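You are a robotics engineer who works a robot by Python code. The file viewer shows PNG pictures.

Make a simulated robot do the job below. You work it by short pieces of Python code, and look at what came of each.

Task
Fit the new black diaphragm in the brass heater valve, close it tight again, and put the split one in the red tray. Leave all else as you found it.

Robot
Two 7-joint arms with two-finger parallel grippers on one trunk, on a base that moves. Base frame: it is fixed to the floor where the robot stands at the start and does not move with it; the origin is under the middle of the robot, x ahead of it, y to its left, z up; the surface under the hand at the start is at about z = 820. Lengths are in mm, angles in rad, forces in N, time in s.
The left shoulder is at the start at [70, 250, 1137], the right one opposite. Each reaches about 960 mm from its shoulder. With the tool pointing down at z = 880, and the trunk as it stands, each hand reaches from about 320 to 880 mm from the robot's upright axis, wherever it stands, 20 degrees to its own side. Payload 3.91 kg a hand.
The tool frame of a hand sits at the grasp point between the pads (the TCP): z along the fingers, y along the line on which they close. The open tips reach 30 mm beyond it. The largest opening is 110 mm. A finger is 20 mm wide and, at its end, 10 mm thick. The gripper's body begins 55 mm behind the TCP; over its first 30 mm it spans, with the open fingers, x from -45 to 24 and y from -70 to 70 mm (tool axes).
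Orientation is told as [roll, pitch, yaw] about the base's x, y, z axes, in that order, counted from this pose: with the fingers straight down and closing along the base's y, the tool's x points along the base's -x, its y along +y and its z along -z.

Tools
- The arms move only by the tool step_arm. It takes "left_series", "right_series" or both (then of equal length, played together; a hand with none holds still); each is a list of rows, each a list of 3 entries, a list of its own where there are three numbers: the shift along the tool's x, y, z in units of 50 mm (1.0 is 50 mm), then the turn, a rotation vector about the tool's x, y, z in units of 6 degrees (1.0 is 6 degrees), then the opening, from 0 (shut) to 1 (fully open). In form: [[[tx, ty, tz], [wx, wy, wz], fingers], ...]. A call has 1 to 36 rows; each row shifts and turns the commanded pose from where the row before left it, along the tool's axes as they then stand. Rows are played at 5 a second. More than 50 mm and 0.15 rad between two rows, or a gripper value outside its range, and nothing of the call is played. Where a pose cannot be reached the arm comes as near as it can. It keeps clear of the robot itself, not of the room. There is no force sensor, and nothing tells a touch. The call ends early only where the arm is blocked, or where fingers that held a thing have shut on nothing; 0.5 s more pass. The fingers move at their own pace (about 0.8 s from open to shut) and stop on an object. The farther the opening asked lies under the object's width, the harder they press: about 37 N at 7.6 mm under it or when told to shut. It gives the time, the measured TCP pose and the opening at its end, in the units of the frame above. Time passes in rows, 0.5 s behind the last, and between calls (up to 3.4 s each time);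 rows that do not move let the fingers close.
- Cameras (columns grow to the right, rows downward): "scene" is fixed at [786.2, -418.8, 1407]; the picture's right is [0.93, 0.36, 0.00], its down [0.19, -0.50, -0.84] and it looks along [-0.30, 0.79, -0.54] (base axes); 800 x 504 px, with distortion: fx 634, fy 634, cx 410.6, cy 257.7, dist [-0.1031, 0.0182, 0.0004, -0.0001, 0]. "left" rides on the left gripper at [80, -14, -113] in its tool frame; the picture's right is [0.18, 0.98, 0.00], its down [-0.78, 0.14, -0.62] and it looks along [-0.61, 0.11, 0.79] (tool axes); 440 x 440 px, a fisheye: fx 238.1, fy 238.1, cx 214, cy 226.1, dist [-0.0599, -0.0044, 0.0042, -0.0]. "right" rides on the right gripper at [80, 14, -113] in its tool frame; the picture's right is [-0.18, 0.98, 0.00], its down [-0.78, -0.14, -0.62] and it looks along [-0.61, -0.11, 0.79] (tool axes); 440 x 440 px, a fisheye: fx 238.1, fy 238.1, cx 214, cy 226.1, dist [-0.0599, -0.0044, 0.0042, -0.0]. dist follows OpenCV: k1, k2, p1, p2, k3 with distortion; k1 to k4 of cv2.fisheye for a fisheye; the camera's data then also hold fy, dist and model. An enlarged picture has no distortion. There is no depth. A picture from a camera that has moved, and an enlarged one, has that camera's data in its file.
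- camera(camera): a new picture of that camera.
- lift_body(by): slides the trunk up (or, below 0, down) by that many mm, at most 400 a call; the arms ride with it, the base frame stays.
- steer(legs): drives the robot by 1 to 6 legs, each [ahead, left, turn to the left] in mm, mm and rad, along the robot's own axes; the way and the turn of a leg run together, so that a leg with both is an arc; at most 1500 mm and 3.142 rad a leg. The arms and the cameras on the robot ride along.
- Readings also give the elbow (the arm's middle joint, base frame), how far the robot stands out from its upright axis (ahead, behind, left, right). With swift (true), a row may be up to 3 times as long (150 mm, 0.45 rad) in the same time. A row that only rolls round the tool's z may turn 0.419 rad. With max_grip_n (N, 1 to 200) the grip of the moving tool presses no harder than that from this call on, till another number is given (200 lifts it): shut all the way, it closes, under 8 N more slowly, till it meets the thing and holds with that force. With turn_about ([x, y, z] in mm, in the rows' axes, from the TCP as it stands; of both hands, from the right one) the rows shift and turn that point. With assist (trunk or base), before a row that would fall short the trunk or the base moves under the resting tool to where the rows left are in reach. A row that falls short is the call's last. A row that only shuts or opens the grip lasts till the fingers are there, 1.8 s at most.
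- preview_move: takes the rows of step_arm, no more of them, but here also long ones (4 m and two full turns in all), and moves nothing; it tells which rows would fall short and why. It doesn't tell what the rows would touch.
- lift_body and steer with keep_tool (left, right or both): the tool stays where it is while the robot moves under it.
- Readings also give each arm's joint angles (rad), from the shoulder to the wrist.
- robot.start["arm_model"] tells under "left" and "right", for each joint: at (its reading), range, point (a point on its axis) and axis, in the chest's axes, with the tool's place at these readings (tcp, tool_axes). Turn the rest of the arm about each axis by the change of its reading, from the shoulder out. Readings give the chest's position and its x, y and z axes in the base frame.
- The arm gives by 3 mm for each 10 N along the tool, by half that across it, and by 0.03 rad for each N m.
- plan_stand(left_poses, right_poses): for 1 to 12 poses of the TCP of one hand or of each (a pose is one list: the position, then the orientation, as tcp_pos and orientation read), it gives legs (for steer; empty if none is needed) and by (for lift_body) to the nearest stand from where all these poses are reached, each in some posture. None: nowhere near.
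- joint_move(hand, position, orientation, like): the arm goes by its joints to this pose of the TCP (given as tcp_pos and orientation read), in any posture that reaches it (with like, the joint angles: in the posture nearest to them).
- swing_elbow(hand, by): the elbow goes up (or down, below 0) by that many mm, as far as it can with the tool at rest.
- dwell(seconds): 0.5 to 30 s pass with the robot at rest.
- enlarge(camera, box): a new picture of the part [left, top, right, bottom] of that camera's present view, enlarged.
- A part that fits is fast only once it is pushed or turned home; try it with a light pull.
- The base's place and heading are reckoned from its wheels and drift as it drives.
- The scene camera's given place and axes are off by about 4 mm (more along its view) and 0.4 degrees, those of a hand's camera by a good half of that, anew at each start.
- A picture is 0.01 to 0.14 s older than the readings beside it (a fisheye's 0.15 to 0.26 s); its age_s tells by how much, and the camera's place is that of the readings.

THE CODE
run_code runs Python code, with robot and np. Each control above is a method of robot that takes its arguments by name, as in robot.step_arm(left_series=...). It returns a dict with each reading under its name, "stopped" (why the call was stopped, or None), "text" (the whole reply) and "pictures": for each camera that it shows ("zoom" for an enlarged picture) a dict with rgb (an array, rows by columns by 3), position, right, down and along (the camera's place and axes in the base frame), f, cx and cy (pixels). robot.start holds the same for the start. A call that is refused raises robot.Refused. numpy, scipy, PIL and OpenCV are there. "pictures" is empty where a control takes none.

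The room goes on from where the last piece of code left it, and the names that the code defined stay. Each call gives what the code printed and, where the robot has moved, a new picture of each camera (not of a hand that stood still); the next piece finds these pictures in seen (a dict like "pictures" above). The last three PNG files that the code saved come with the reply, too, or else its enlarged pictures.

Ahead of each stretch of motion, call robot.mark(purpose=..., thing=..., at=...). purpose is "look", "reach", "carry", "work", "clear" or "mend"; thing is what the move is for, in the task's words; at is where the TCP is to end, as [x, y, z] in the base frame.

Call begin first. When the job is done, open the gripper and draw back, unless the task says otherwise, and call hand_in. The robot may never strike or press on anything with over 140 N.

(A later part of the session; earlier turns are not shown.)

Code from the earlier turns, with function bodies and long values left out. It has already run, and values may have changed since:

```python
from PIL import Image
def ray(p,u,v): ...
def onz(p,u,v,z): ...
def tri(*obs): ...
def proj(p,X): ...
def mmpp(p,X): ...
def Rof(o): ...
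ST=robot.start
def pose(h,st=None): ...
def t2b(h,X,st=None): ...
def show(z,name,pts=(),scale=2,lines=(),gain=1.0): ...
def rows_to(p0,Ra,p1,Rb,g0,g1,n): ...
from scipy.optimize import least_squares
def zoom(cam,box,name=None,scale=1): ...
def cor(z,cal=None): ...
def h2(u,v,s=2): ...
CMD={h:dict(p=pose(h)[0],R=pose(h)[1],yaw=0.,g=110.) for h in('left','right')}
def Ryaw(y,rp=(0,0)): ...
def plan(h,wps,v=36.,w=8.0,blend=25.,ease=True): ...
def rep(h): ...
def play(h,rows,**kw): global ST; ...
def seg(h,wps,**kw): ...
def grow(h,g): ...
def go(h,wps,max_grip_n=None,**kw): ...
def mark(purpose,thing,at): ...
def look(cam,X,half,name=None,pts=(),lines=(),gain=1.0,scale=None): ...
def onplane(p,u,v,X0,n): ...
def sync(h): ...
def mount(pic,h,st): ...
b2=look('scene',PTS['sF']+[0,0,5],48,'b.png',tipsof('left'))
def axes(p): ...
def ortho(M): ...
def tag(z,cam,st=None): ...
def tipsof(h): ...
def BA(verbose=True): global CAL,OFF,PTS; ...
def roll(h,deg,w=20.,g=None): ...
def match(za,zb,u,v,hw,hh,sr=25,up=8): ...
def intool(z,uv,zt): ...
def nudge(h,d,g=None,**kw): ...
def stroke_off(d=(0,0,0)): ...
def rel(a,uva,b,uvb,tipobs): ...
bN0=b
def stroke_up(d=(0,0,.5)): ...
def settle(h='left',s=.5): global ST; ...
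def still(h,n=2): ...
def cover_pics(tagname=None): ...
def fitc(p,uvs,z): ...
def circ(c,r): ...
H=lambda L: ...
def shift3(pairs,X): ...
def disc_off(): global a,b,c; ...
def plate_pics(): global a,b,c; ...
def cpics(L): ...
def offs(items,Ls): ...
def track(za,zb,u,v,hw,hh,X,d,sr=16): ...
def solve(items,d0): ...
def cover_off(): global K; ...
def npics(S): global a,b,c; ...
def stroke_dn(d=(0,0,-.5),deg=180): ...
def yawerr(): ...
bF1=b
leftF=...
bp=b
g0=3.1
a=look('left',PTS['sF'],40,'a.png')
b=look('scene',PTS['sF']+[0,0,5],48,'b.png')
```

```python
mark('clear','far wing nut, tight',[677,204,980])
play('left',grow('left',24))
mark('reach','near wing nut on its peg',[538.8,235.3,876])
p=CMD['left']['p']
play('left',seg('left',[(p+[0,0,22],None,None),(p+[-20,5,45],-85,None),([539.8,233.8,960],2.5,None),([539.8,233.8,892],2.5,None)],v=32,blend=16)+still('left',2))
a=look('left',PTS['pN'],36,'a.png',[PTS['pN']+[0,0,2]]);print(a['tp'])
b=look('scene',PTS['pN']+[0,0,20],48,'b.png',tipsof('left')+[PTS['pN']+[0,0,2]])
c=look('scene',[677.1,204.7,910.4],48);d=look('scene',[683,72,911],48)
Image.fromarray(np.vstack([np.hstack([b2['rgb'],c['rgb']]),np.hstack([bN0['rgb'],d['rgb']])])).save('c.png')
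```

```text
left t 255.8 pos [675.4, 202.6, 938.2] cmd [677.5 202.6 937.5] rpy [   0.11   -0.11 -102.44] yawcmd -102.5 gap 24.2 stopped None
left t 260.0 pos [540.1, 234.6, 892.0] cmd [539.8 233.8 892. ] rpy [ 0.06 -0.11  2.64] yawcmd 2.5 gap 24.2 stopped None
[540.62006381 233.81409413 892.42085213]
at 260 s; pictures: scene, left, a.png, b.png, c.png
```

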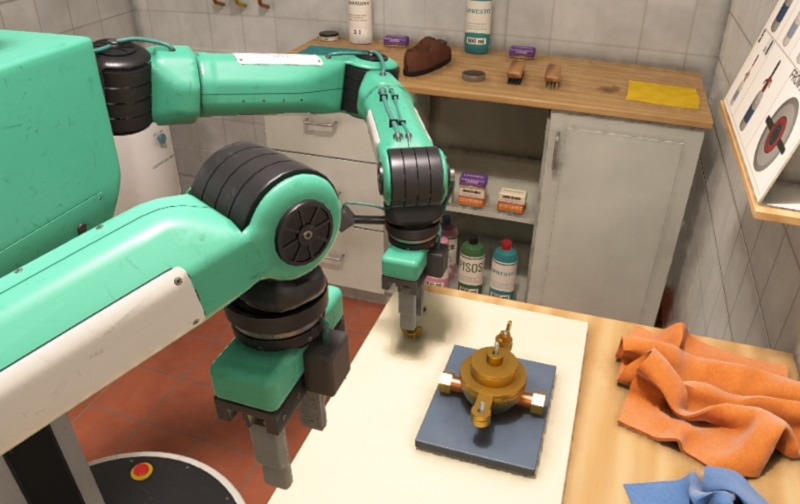

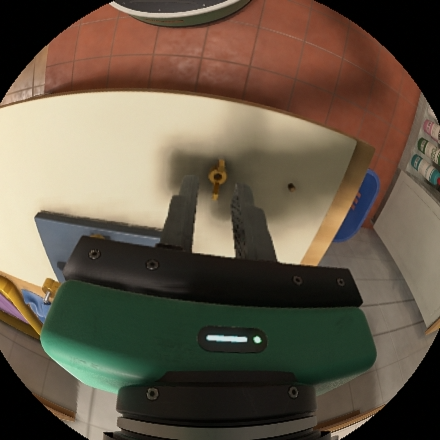

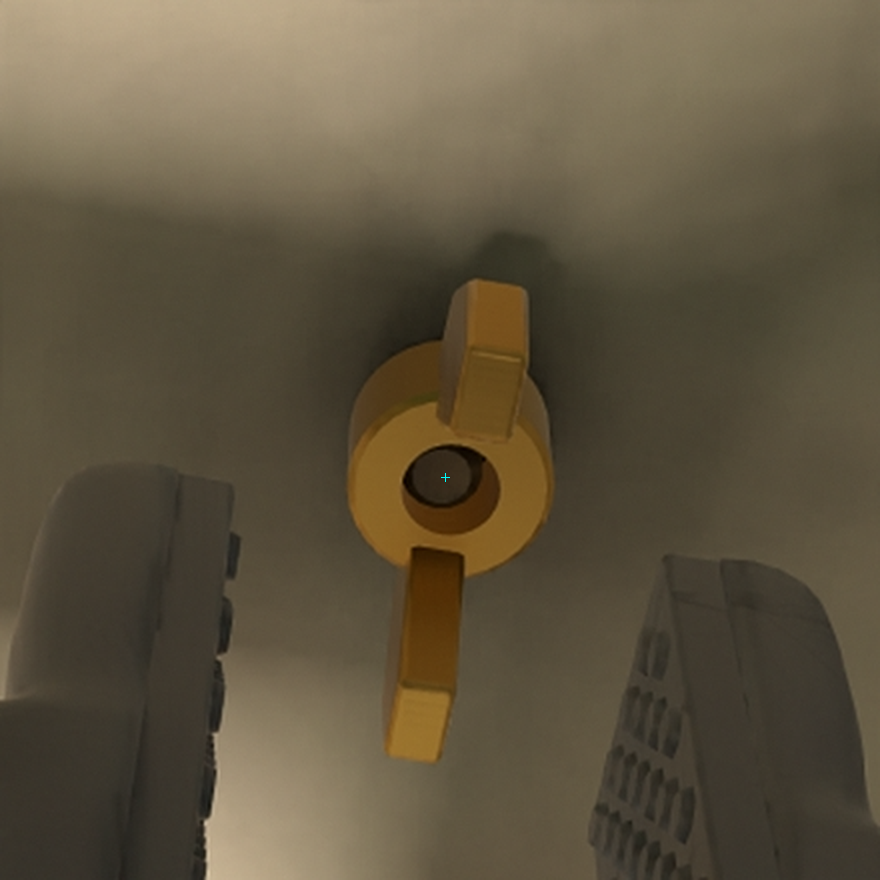

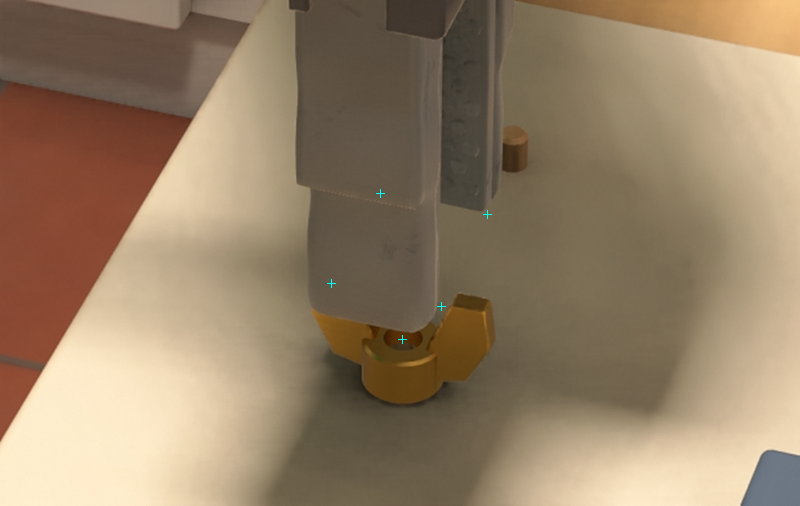

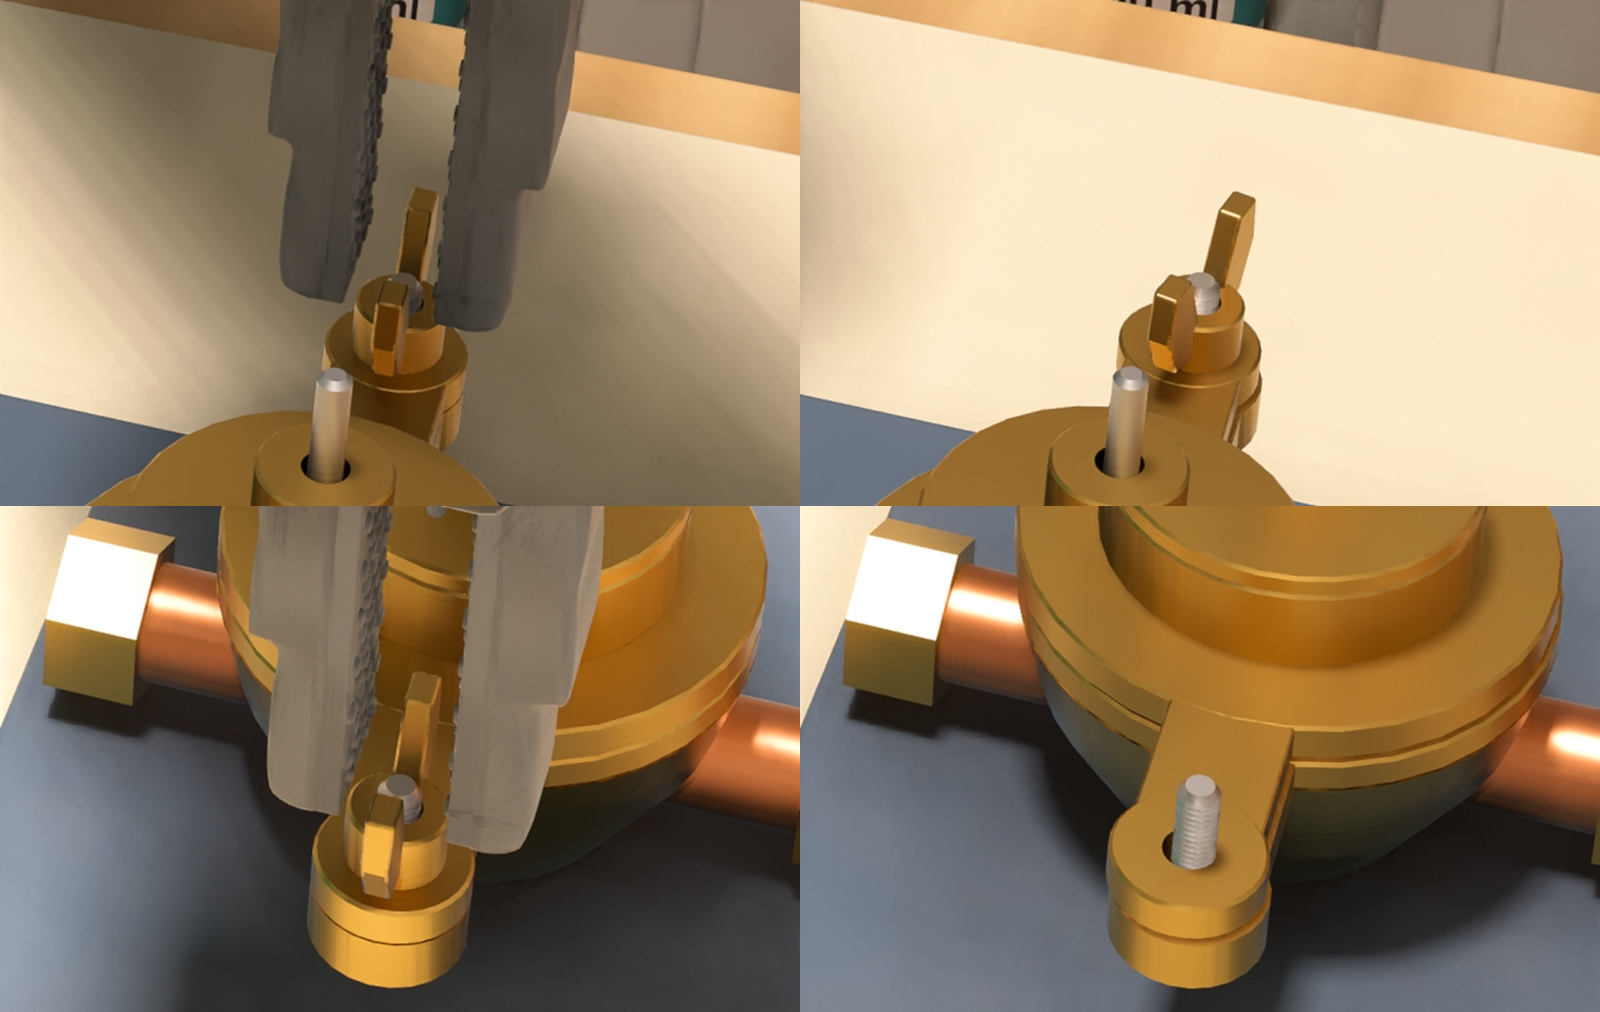

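```python
play('left',nudge('left',[-.6,1.6,-16.3],14,v=10)+grow('left',0))
a=look('left',PTS['pN'],36);print(a['tp']);assert 2<ST['left_finger_gap']<5;gripN=a['tp'][2]-832.3
mark('carry','near wing nut onto its stud',[683.2,72.2,940.5])
p=CMD['left']['p']
rows=nudge('left',[0,0,10],v=10)+seg('left',[(p+[0,0,90],15,None),([610,120,998],65,None),([684.2,71.4,992],110.9,None),([684.2,71.4,963],110.9,None)],v=32,blend=16)+nudge('left',[0,0,-9.5],v=7)
play('left',rows+still('left',2))
npics(PTS['sN']);print(gripN)
```

```text
left t 261.5 pos [539.3, 235.4, 874.9] cmd [539.2 235.4 875.7] rpy [-0.06  0.11  2.58] yawcmd 2.5 gap 3.0 stopped None
[539.449541   236.03762939 874.32320396]
left t 266.8 pos [682.8, 72.4, 953.9] cmd [684.2  71.4 953.5] rpy [  0.     0.17 110.81] yawcmd 110.9 gap 3.0 stopped None
[682.1424605   73.21394098 953.11460353]
42.023203956503494
at 267 s; pictures: scene, left, a.png, b.png, c.png
```

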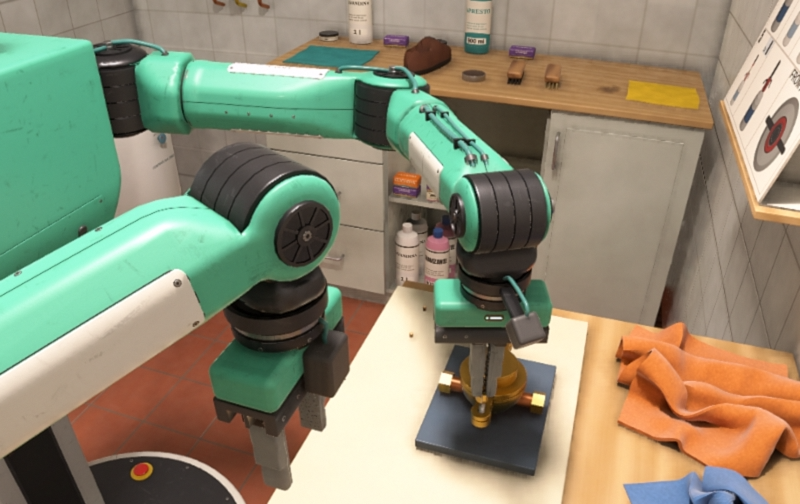

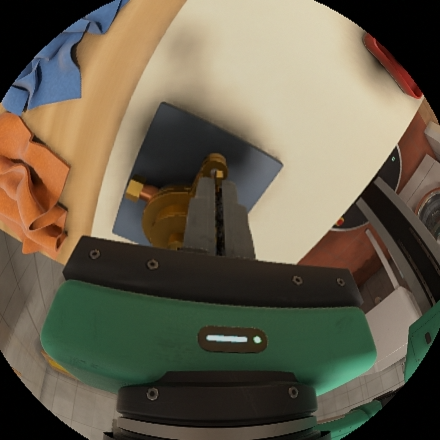

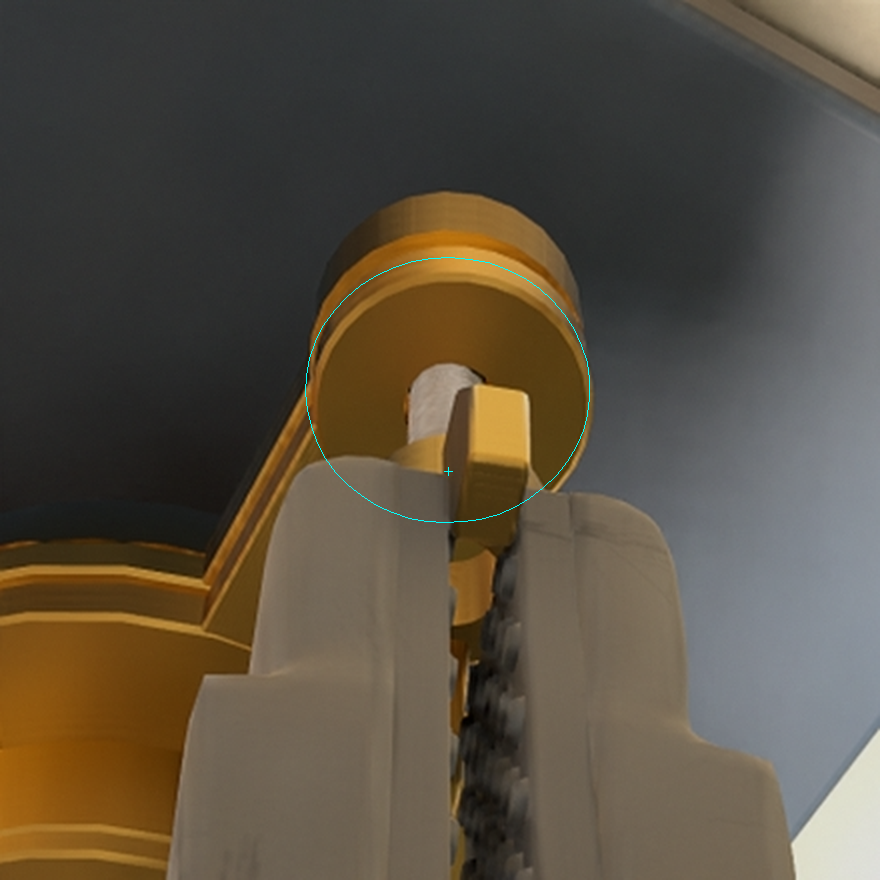

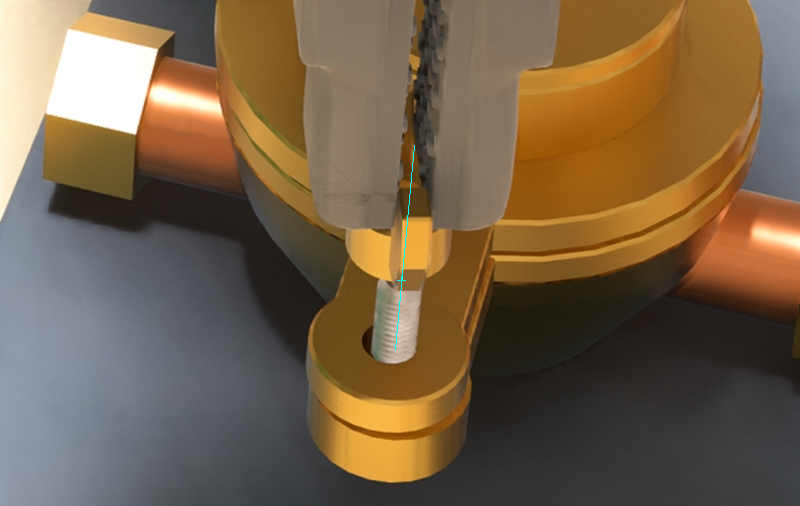

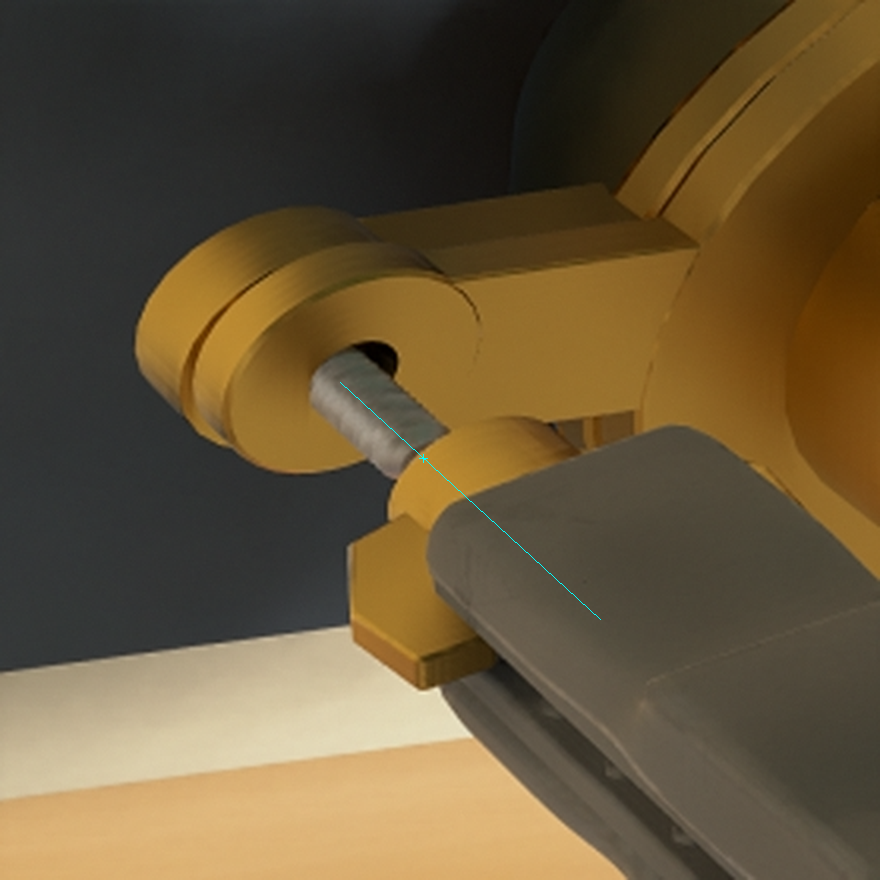

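```python
b0,c0=b,c
play('left',nudge('left',[.9,-1.4,-2.5],v=4.5)+still('left',1))
npics(PTS['sN'])
s_=shift3([(b0,b,(415,225,45,40),None),(c0,c,(215,290,45,55),(130,160,60,55))],np.array([683,72,920.]));off=s_+[-1.13,1.79,5.1];print(s_,off)
```

```text
left t 267.7 pos [683.5, 72.2, 950.8] cmd [685.1  70.  951. ] rpy [  0.     0.17 110.81] yawcmd 110.9 gap 3.0 stopped None
[683.57468869  71.83119287 949.93263307]
(5.0, 26.25, 0.99) (0, 0, 1)
(-17.25, -2.25, 0.97) (0.0, -0.25, 1.0)
[ 1.28 -0.96 -3.08] [0.15 0.83 2.02]
at 268 s; pictures: scene, a.png, b.png, c.png
```

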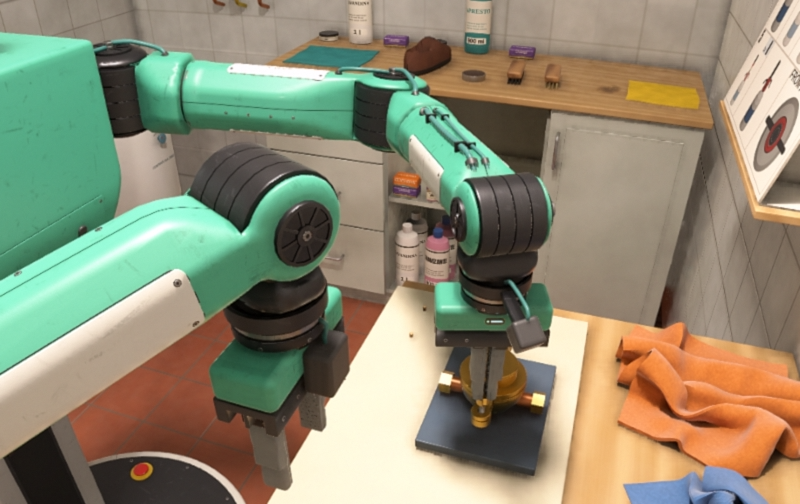

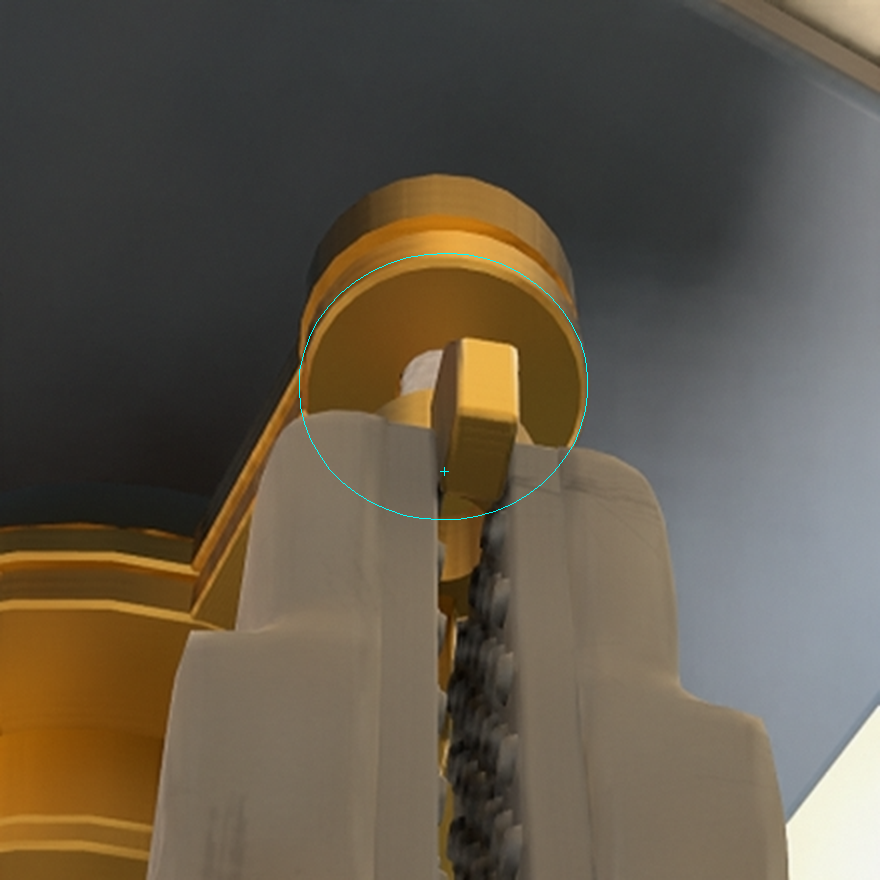

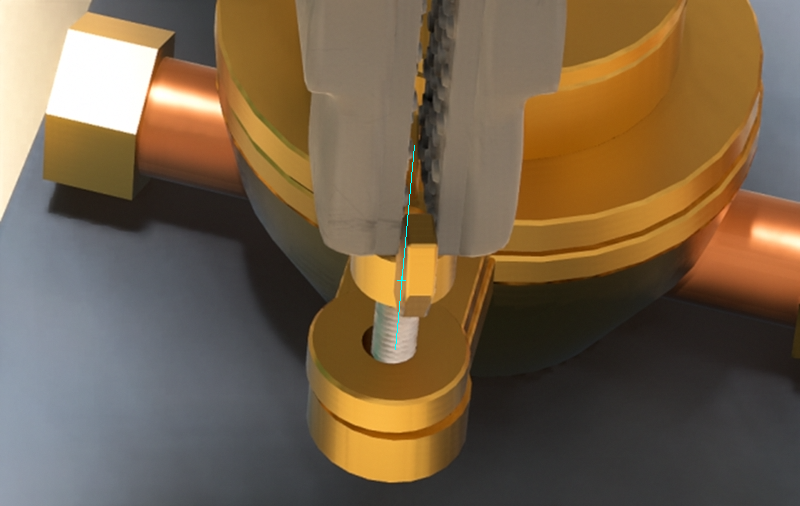

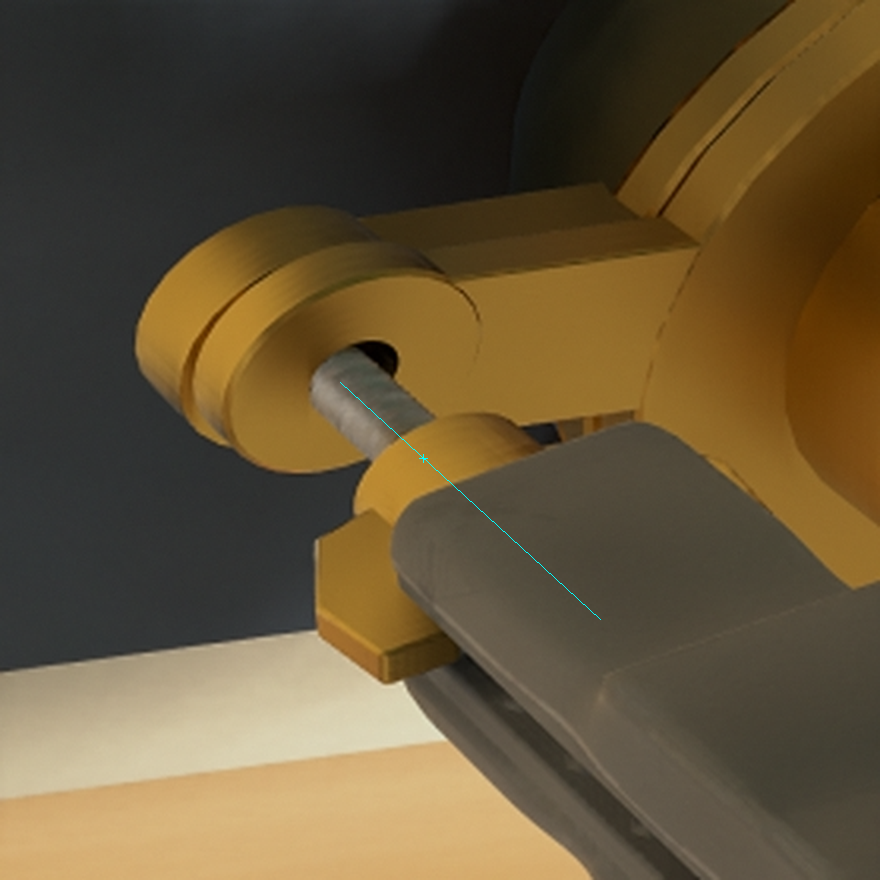

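```python
bp=b
play('left',nudge('left',[-.2,-.5,-6],v=4.5))
b=look('scene',PTS['sN']+[0,0,5],48,'b.png');m=match(bp,b,420,260,45,40,55,3);print(m)
assert m[1]>22
play('left',nudge('left',[0,0,-6.6],v=4.5)+still('left',1))
npics(PTS['sN']);print(match(bp,b,420,260,45,40,85,3))
```

```text
left t 268.7 pos [683.7, 70.9, 949.1] cmd [684.9  69.5 945. ] rpy [ -0.11   0.17 110.81] yawcmd 110.9 gap 3.0 stopped None
(-1.33, 17.33, 0.99)
Traceback (most recent call last):
  File "code78", line 4, in <module>
    assert m[1]>22
           ^^^^^^^
AssertionError
at 269 s; pictures: scene, b.png
```

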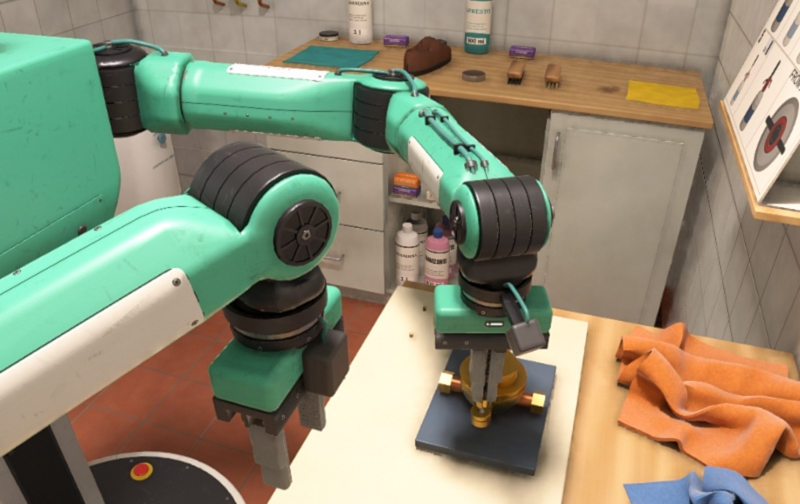

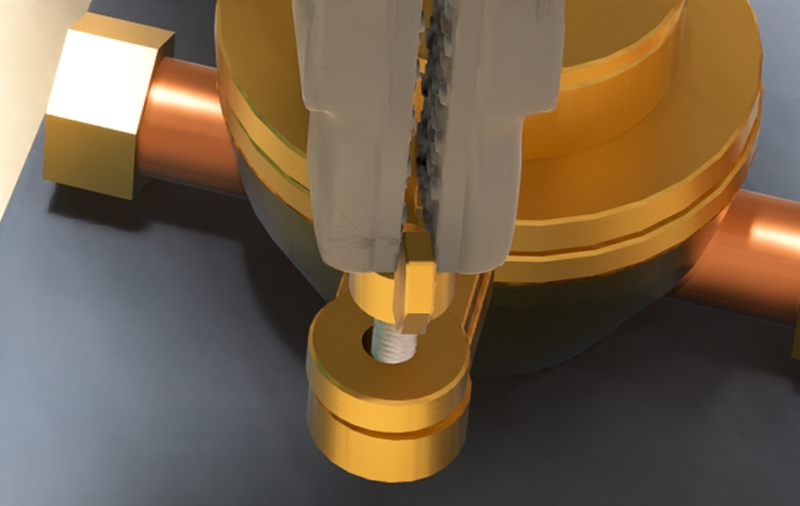

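```python
b1_,c1_=bp,c
npics(PTS['sN'])
s_=shift3([(b1_,b,(420,252,45,40),None),(c1_,c,(198,288,45,55),(130,160,60,55))],np.array([683,72,917.]));print(s_,off+s_)
```

```text
[684.09218804  70.15167982 948.72034011]
(-1.5, 17.5, 0.99) (0, 0, 1)
(-19.5, -4.75, 0.92) (-3.25, 1.0, 0.99)
[ 0.22 -1.2  -2.19] [ 0.37 -0.37 -0.17]
at 269 s; pictures: a.png, b.png, c.png
```

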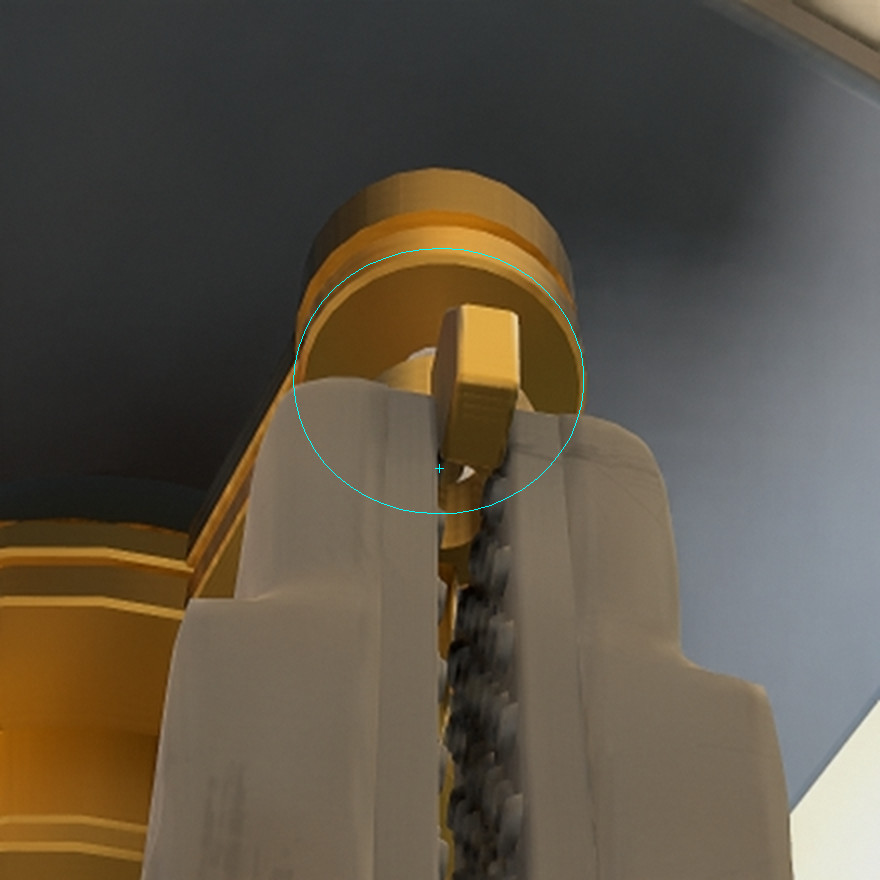

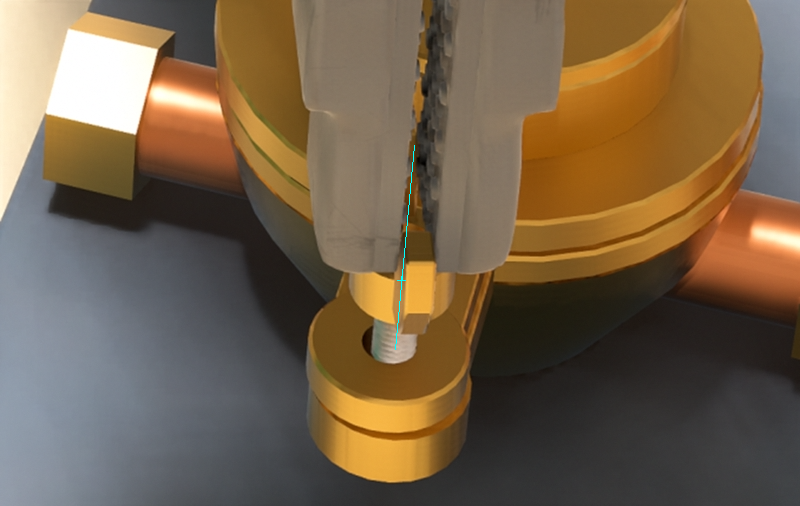

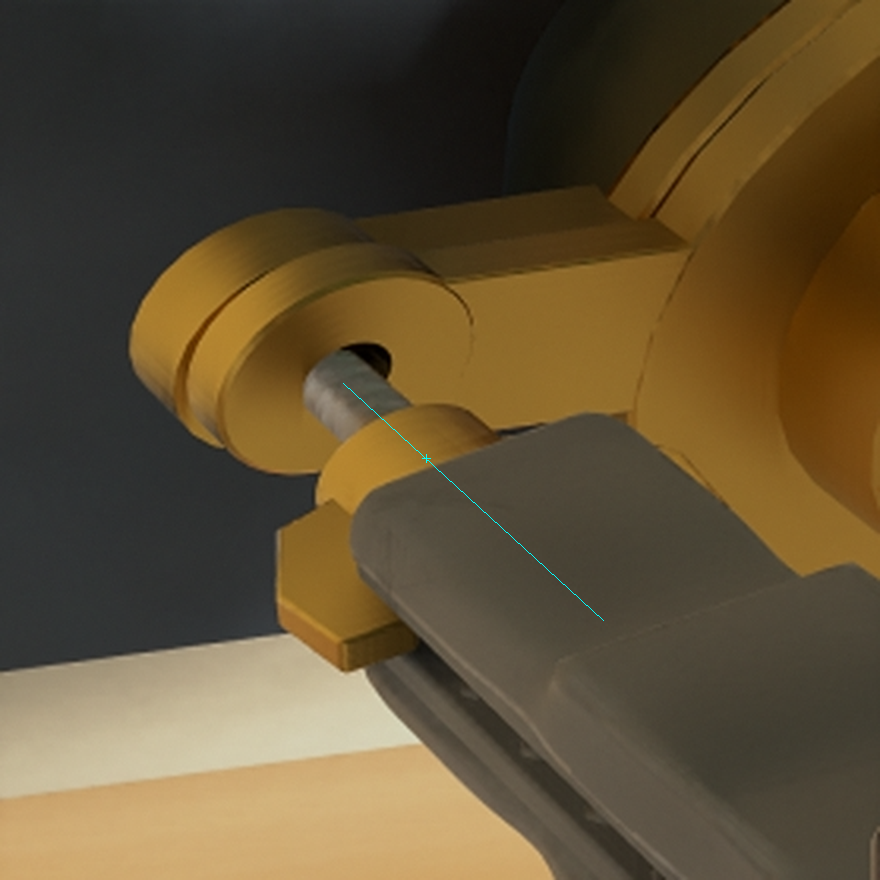

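```python
def fitr(p,uvs,z,r):
    P=np.array([onz(p,*uv,z)[:2] for uv in uvs]);s=least_squares(lambda c_:np.linalg.norm(P-c_,axis=1)-r,PTS['sN'][:2]);return s.x.round(2),s.fun.round(2)
A,B,C_=cor(a),cor(b),cor(c)
hubC=H([(316,495),(325,466),(360,428),(400,410),(440,404),(474,413)])
earC=H([(223,415),(240,355),(290,303),(350,277),(410,273),(458,292),(472,330),(290,474),(245,460)])
print('R hub',fitr(C_,hubC,905.6,7),fitc(C_,hubC,905.6),'ear',fitr(C_,earC,892.5,11),fitc(C_,earC,892.5))
hubB=[(349,284),(360,308),(385,321),(440,314),(454,290)];earB=[(307,345),(320,313),(345,391),(392,402),(440,391),(469,345),(455,313)]
print('S hub',fitr(B,hubB,905.6,7),fitc(B,hubB,905.6),'ear',fitr(B,earB,892.5,11),fitc(B,earB,892.5),'stud',onz(B,400,279.5,905.6))
earA=H([(299,375),(340,293),(440,257),(530,287),(583,385)]);hubA=H([(383,381),(405,364),(432,355),(520,387),(532,409)])
print('L ear',fitr(A,earA,892.5,11),fitc(A,earA,892.5),'hub',fitr(A,hubA,905.6,7),fitc(A,hubA,905.6))
z=zoom('left',[196,155,240,199]);show(z,'a.png',gain=1.6)
```

```text
R hub (array([684.09,  70.32]), array([-0.05, -0.02,  0.15, -0.07, -0.09,  0.05])) (array([684.04,  70.29]), np.float64(6.96), np.float64(0.08)) ear (array([682.27,  72.19]), array([-0.58, -0.17,  0.31,  0.05, -0.3 , -0.26, -0.42, -0.03, -0.23])) (array([682.16,  72.06]), np.float64(10.77), np.float64(0.23))
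S hub (array([683.33,  71.2 ]), array([-0.  ,  0.14, -0.06, -0.05,  0.13])) (array([683.3,  71.3]), np.float64(7.08), np.float64(0.08)) ear (array([681.96,  73.2 ]), array([ 0.25, -0.52,  0.17, -0.14, -0.26, -0.05,  0.12])) (array([681.96,  73.16]), np.float64(10.93), np.float64(0.25)) stud [682.87628166  72.36009198 905.6       ]
L ear (array([682.68,  72.86]), array([-0.21,  0.07,  0.04, -0.06, -0.12])) (array([682.8 ,  72.66]), np.float64(10.82), np.float64(0.06)) hub (array([683.66,  70.65]), array([-0.25,  0.04,  0.2 ,  0.05, -0.17])) (array([684.  ,  69.57]), np.float64(6.16), np.float64(0.01))
at 269 s; pictures: a.png
```

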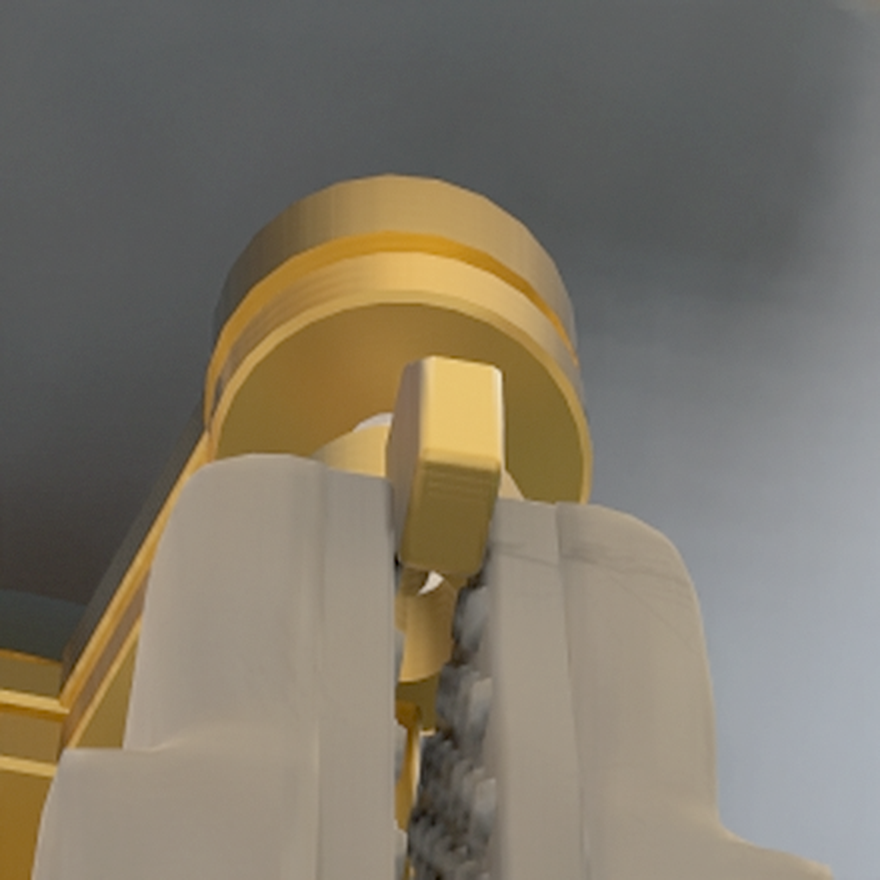

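```python
b1_,c1_=b,c
mark('mend','near wing nut onto its stud',[683.2,72.2,940])
play('left',nudge('left',[-.4,1.4,3.2],v=6)+nudge('left',[0,0,-3.5],v=4.5))
npics(PTS['sN'])
s_=shift3([(b1_,b,(419,270,45,40),None),(c1_,c,(178,283,45,55),(130,150,60,45))],np.array([683,72,915.]));print(s_,s_+[.4,-1.3,0])
```

```text
left t 270.4 pos [683.7, 72.7, 944.5] cmd [684.5  70.9 944.7] rpy [  0.06   0.17 110.81] yawcmd 110.9 gap 3.0 stopped None
[683.94444234  72.97791976 944.42966994]
(3.5, 10.25, 0.99) (0, 0, 1)
(4.3, -10.4, 0.85) (3.05, -0.9, 0.98)
[ 0.28  1.94 -3.32] [ 0.68  0.64 -3.32]
at 270 s; pictures: scene, left, a.png, b.png, c.png
```

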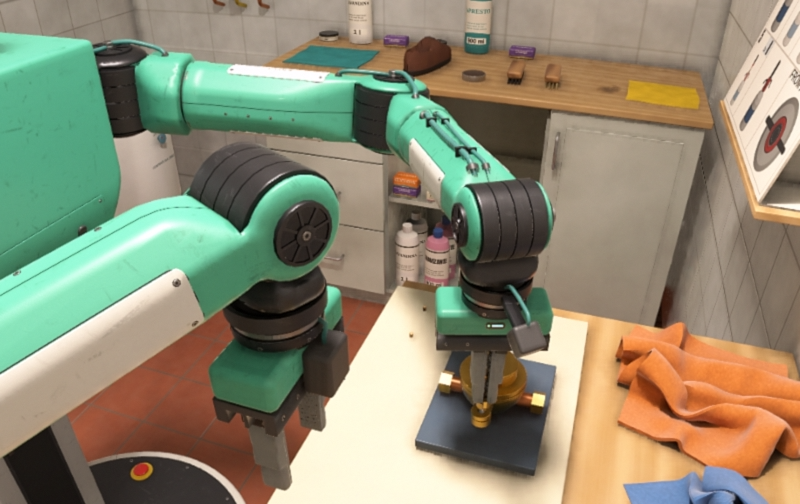

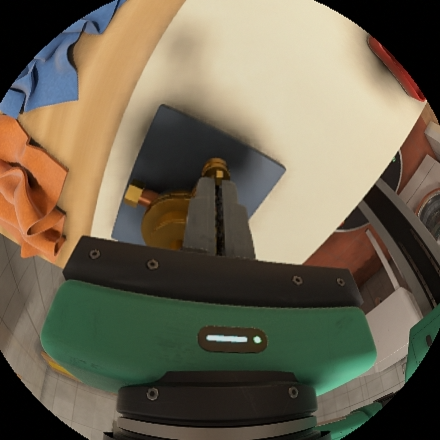

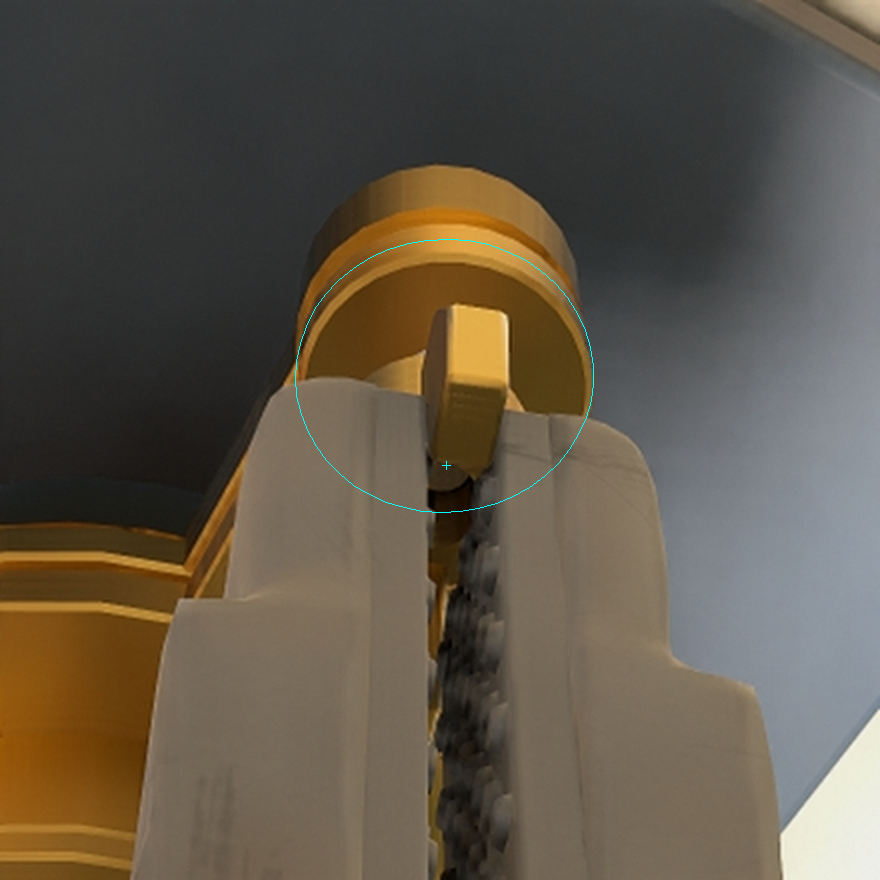

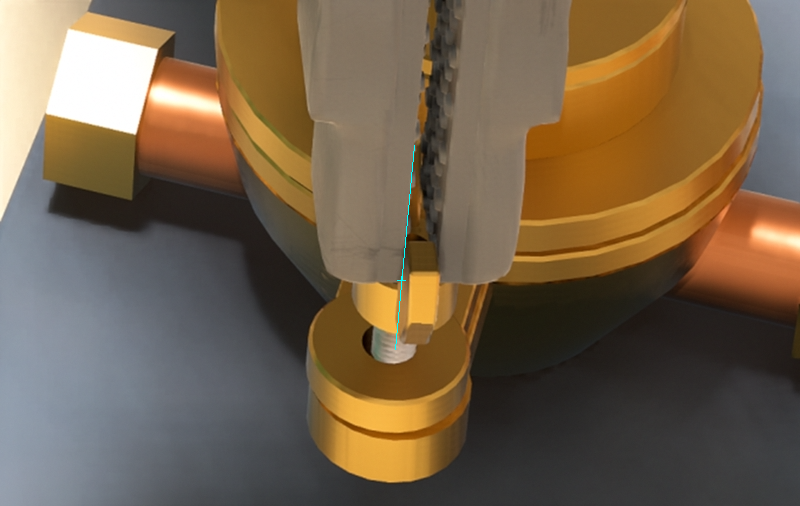

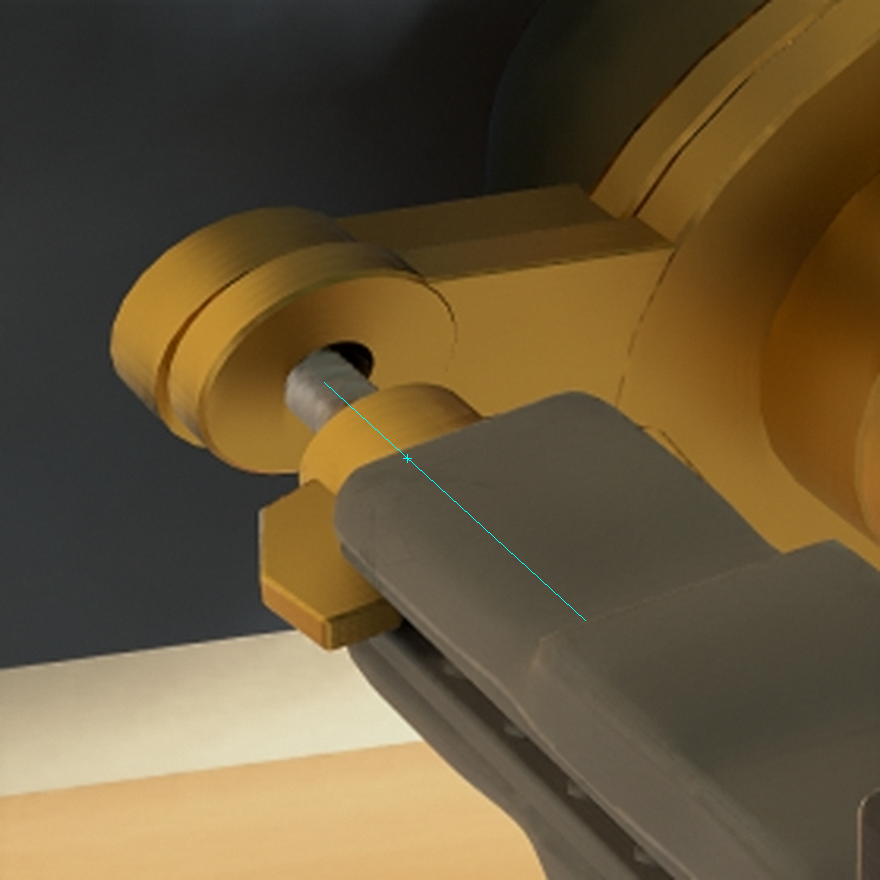

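```python
mark('work','near wing nut, screwed down',[683.2,72.2,937])
play('left',nudge('left',[-.6,-.3,-7],v=4.5))
b=look('scene',PTS['sN']+[0,0,5],48,'c.png');m=match(b1_,b,419,270,45,40,70,3);print(m)
assert m[1]>34
play('left',roll('left',-177.5-CMD['left']['yaw'],w=20)+still('left',1));leftN=1170
a=look('left',PTS['sN'],40,'a.png');print(a['tp'],yawerr())
b=look('scene',PTS['sN']+[0,0,5],48,'b.png')
```

```text
left t 271.4 pos [683.7, 72.4, 939.1] cmd [683.9  70.6 937.7] rpy [  0.06   0.17 110.81] yawcmd 110.9 gap 3.0 stopped None
(-3.67, 39.67, 0.98)
left t 275.2 pos [683.9, 71.9, 938.9] cmd [683.9  70.6 937.7] rpy [  -0.17    0.11 -177.39] yawcmd -177.5 gap 3.0 stopped None
[683.92130279  71.88798494 938.78176582] 0.11226662749709249
at 275 s; pictures: scene, left, c.png, a.png, b.png
```

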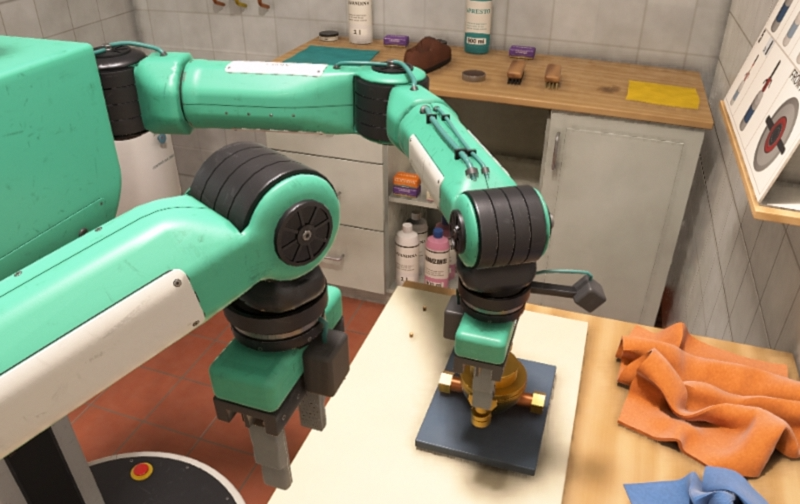

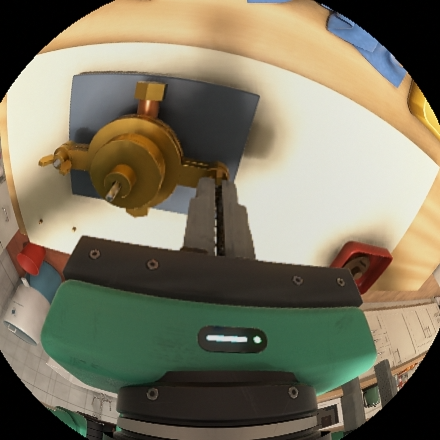

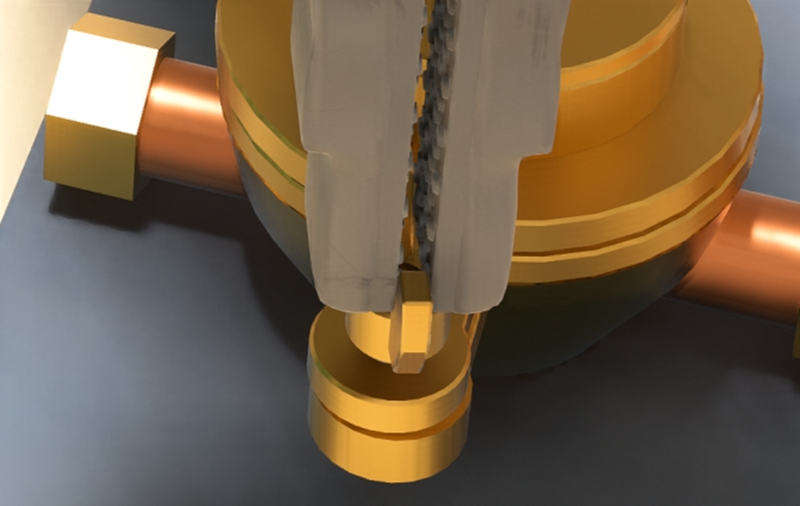

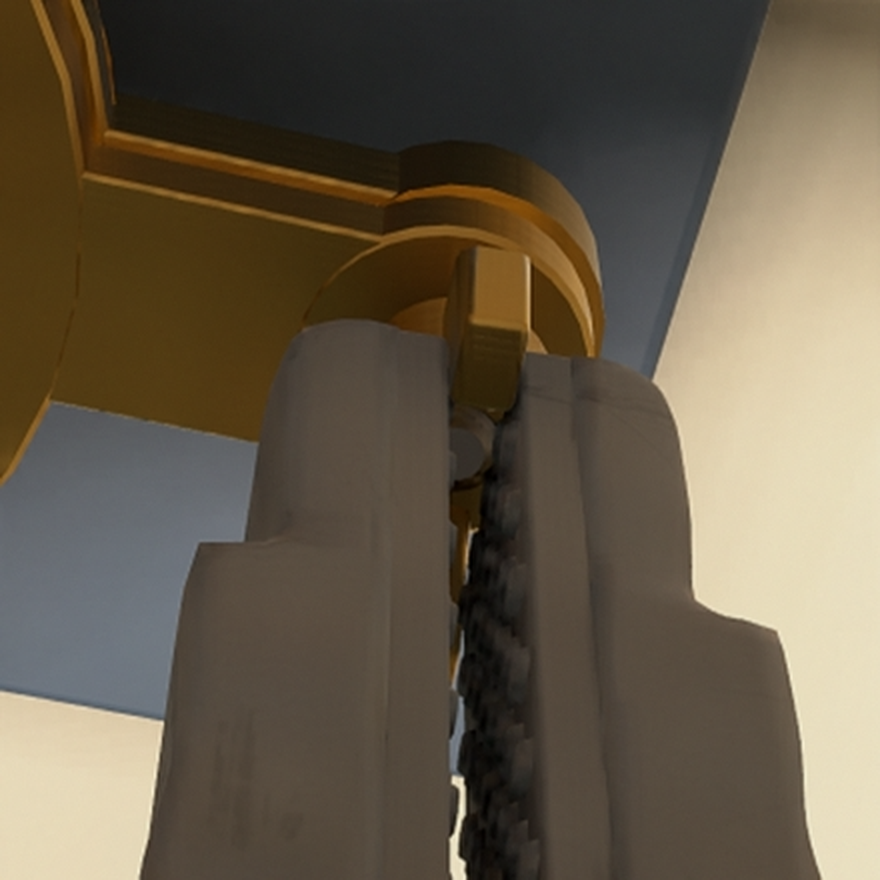

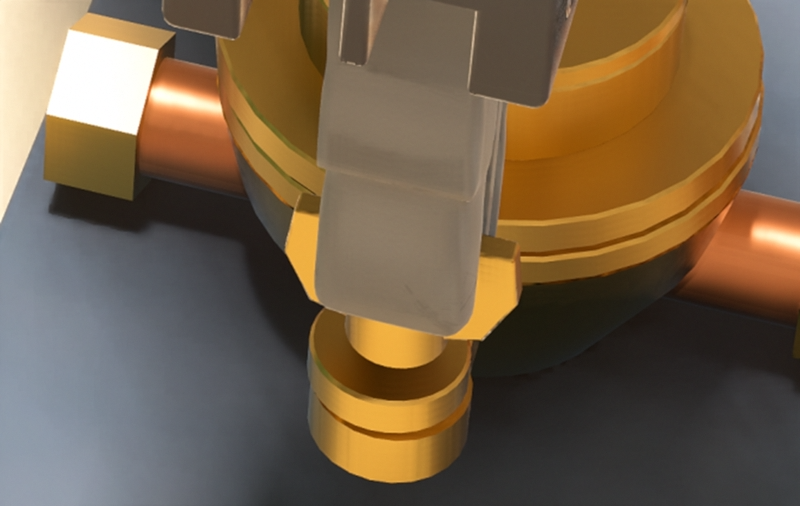

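```python
bN1=b
for i in range(5):
    bp=b
    stroke_dn((0,0,1.7) if i==0 else (0,0,-.5));leftN-=180
    a=look('left',PTS['sN'],40,'a.png');print(a['tp'])
    b=look('scene',PTS['sN']+[0,0,5],48,'b.png');m=match(bp,b,395,int(362+2.6*i),36,12,10);print(leftN,m,match(bN1,b,100,130,40,40),round(yawerr(),2))
    if not(1<m[1]<4.5) or m[2]<.8 or np.linalg.norm(a['tp'][:2]-[683.2,72.2])>2.8 or abs(yawerr())>.7: break
```

```text
left t 280.8 pos [683.7, 72.1, 939.1] cmd [683.9  70.6 939.4] rpy [   0.11   -0.17 -177.45] yawcmd -177.5 gap 3.0 stopped None
[683.76984459  72.21618604 938.61637153]
990 (-0.25, 2.62, 1.0) (0.0, 0.0, 1.0) 0.05
left t 286.8 pos [684.7, 72.7, 937.8] cmd [683.9  70.6 938.9] rpy [  -0.17    0.11 -177.45] yawcmd -177.5 gap 3.0 stopped None
[684.31447898  72.50853249 937.59064279]
810 (-0.12, 2.75, 1.0) (0.12, 0.12, 1.0) 0.05
left t 293.2 pos [684.7, 71.7, 938.5] cmd [683.9  70.6 938.4] rpy [  -0.11    0.   -177.33] yawcmd -177.5 gap 3.0 stopped None
[684.919375    71.40797439 938.03066311]
630 (-0.12, 2.75, 1.0) (0.12, 0.25, 1.0) 0.17
left t 299.2 pos [683.8, 72.3, 937.4] cmd [683.9  70.6 937.9] rpy [  -0.29    0.11 -177.45] yawcmd -177.5 gap 3.0 stopped None
[684.11989587  72.44521922 937.30848008]
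450 (-0.12, 2.62, 1.0) (0.12, 0.38, 1.0) 0.05
left t 305.2 pos [684.1, 72.4, 937.1] cmd [683.9  70.6 937.4] rpy [  -0.17   -0.11 -177.56] yawcmd -177.5 gap 3.0 stopped None
[683.28528657  71.7538812  936.35989139]
270 (-0.25, 2.62, 1.0) (0.12, 0.38, 1.0) -0.06
at 305 s; pictures: scene, a.png, b.png
```

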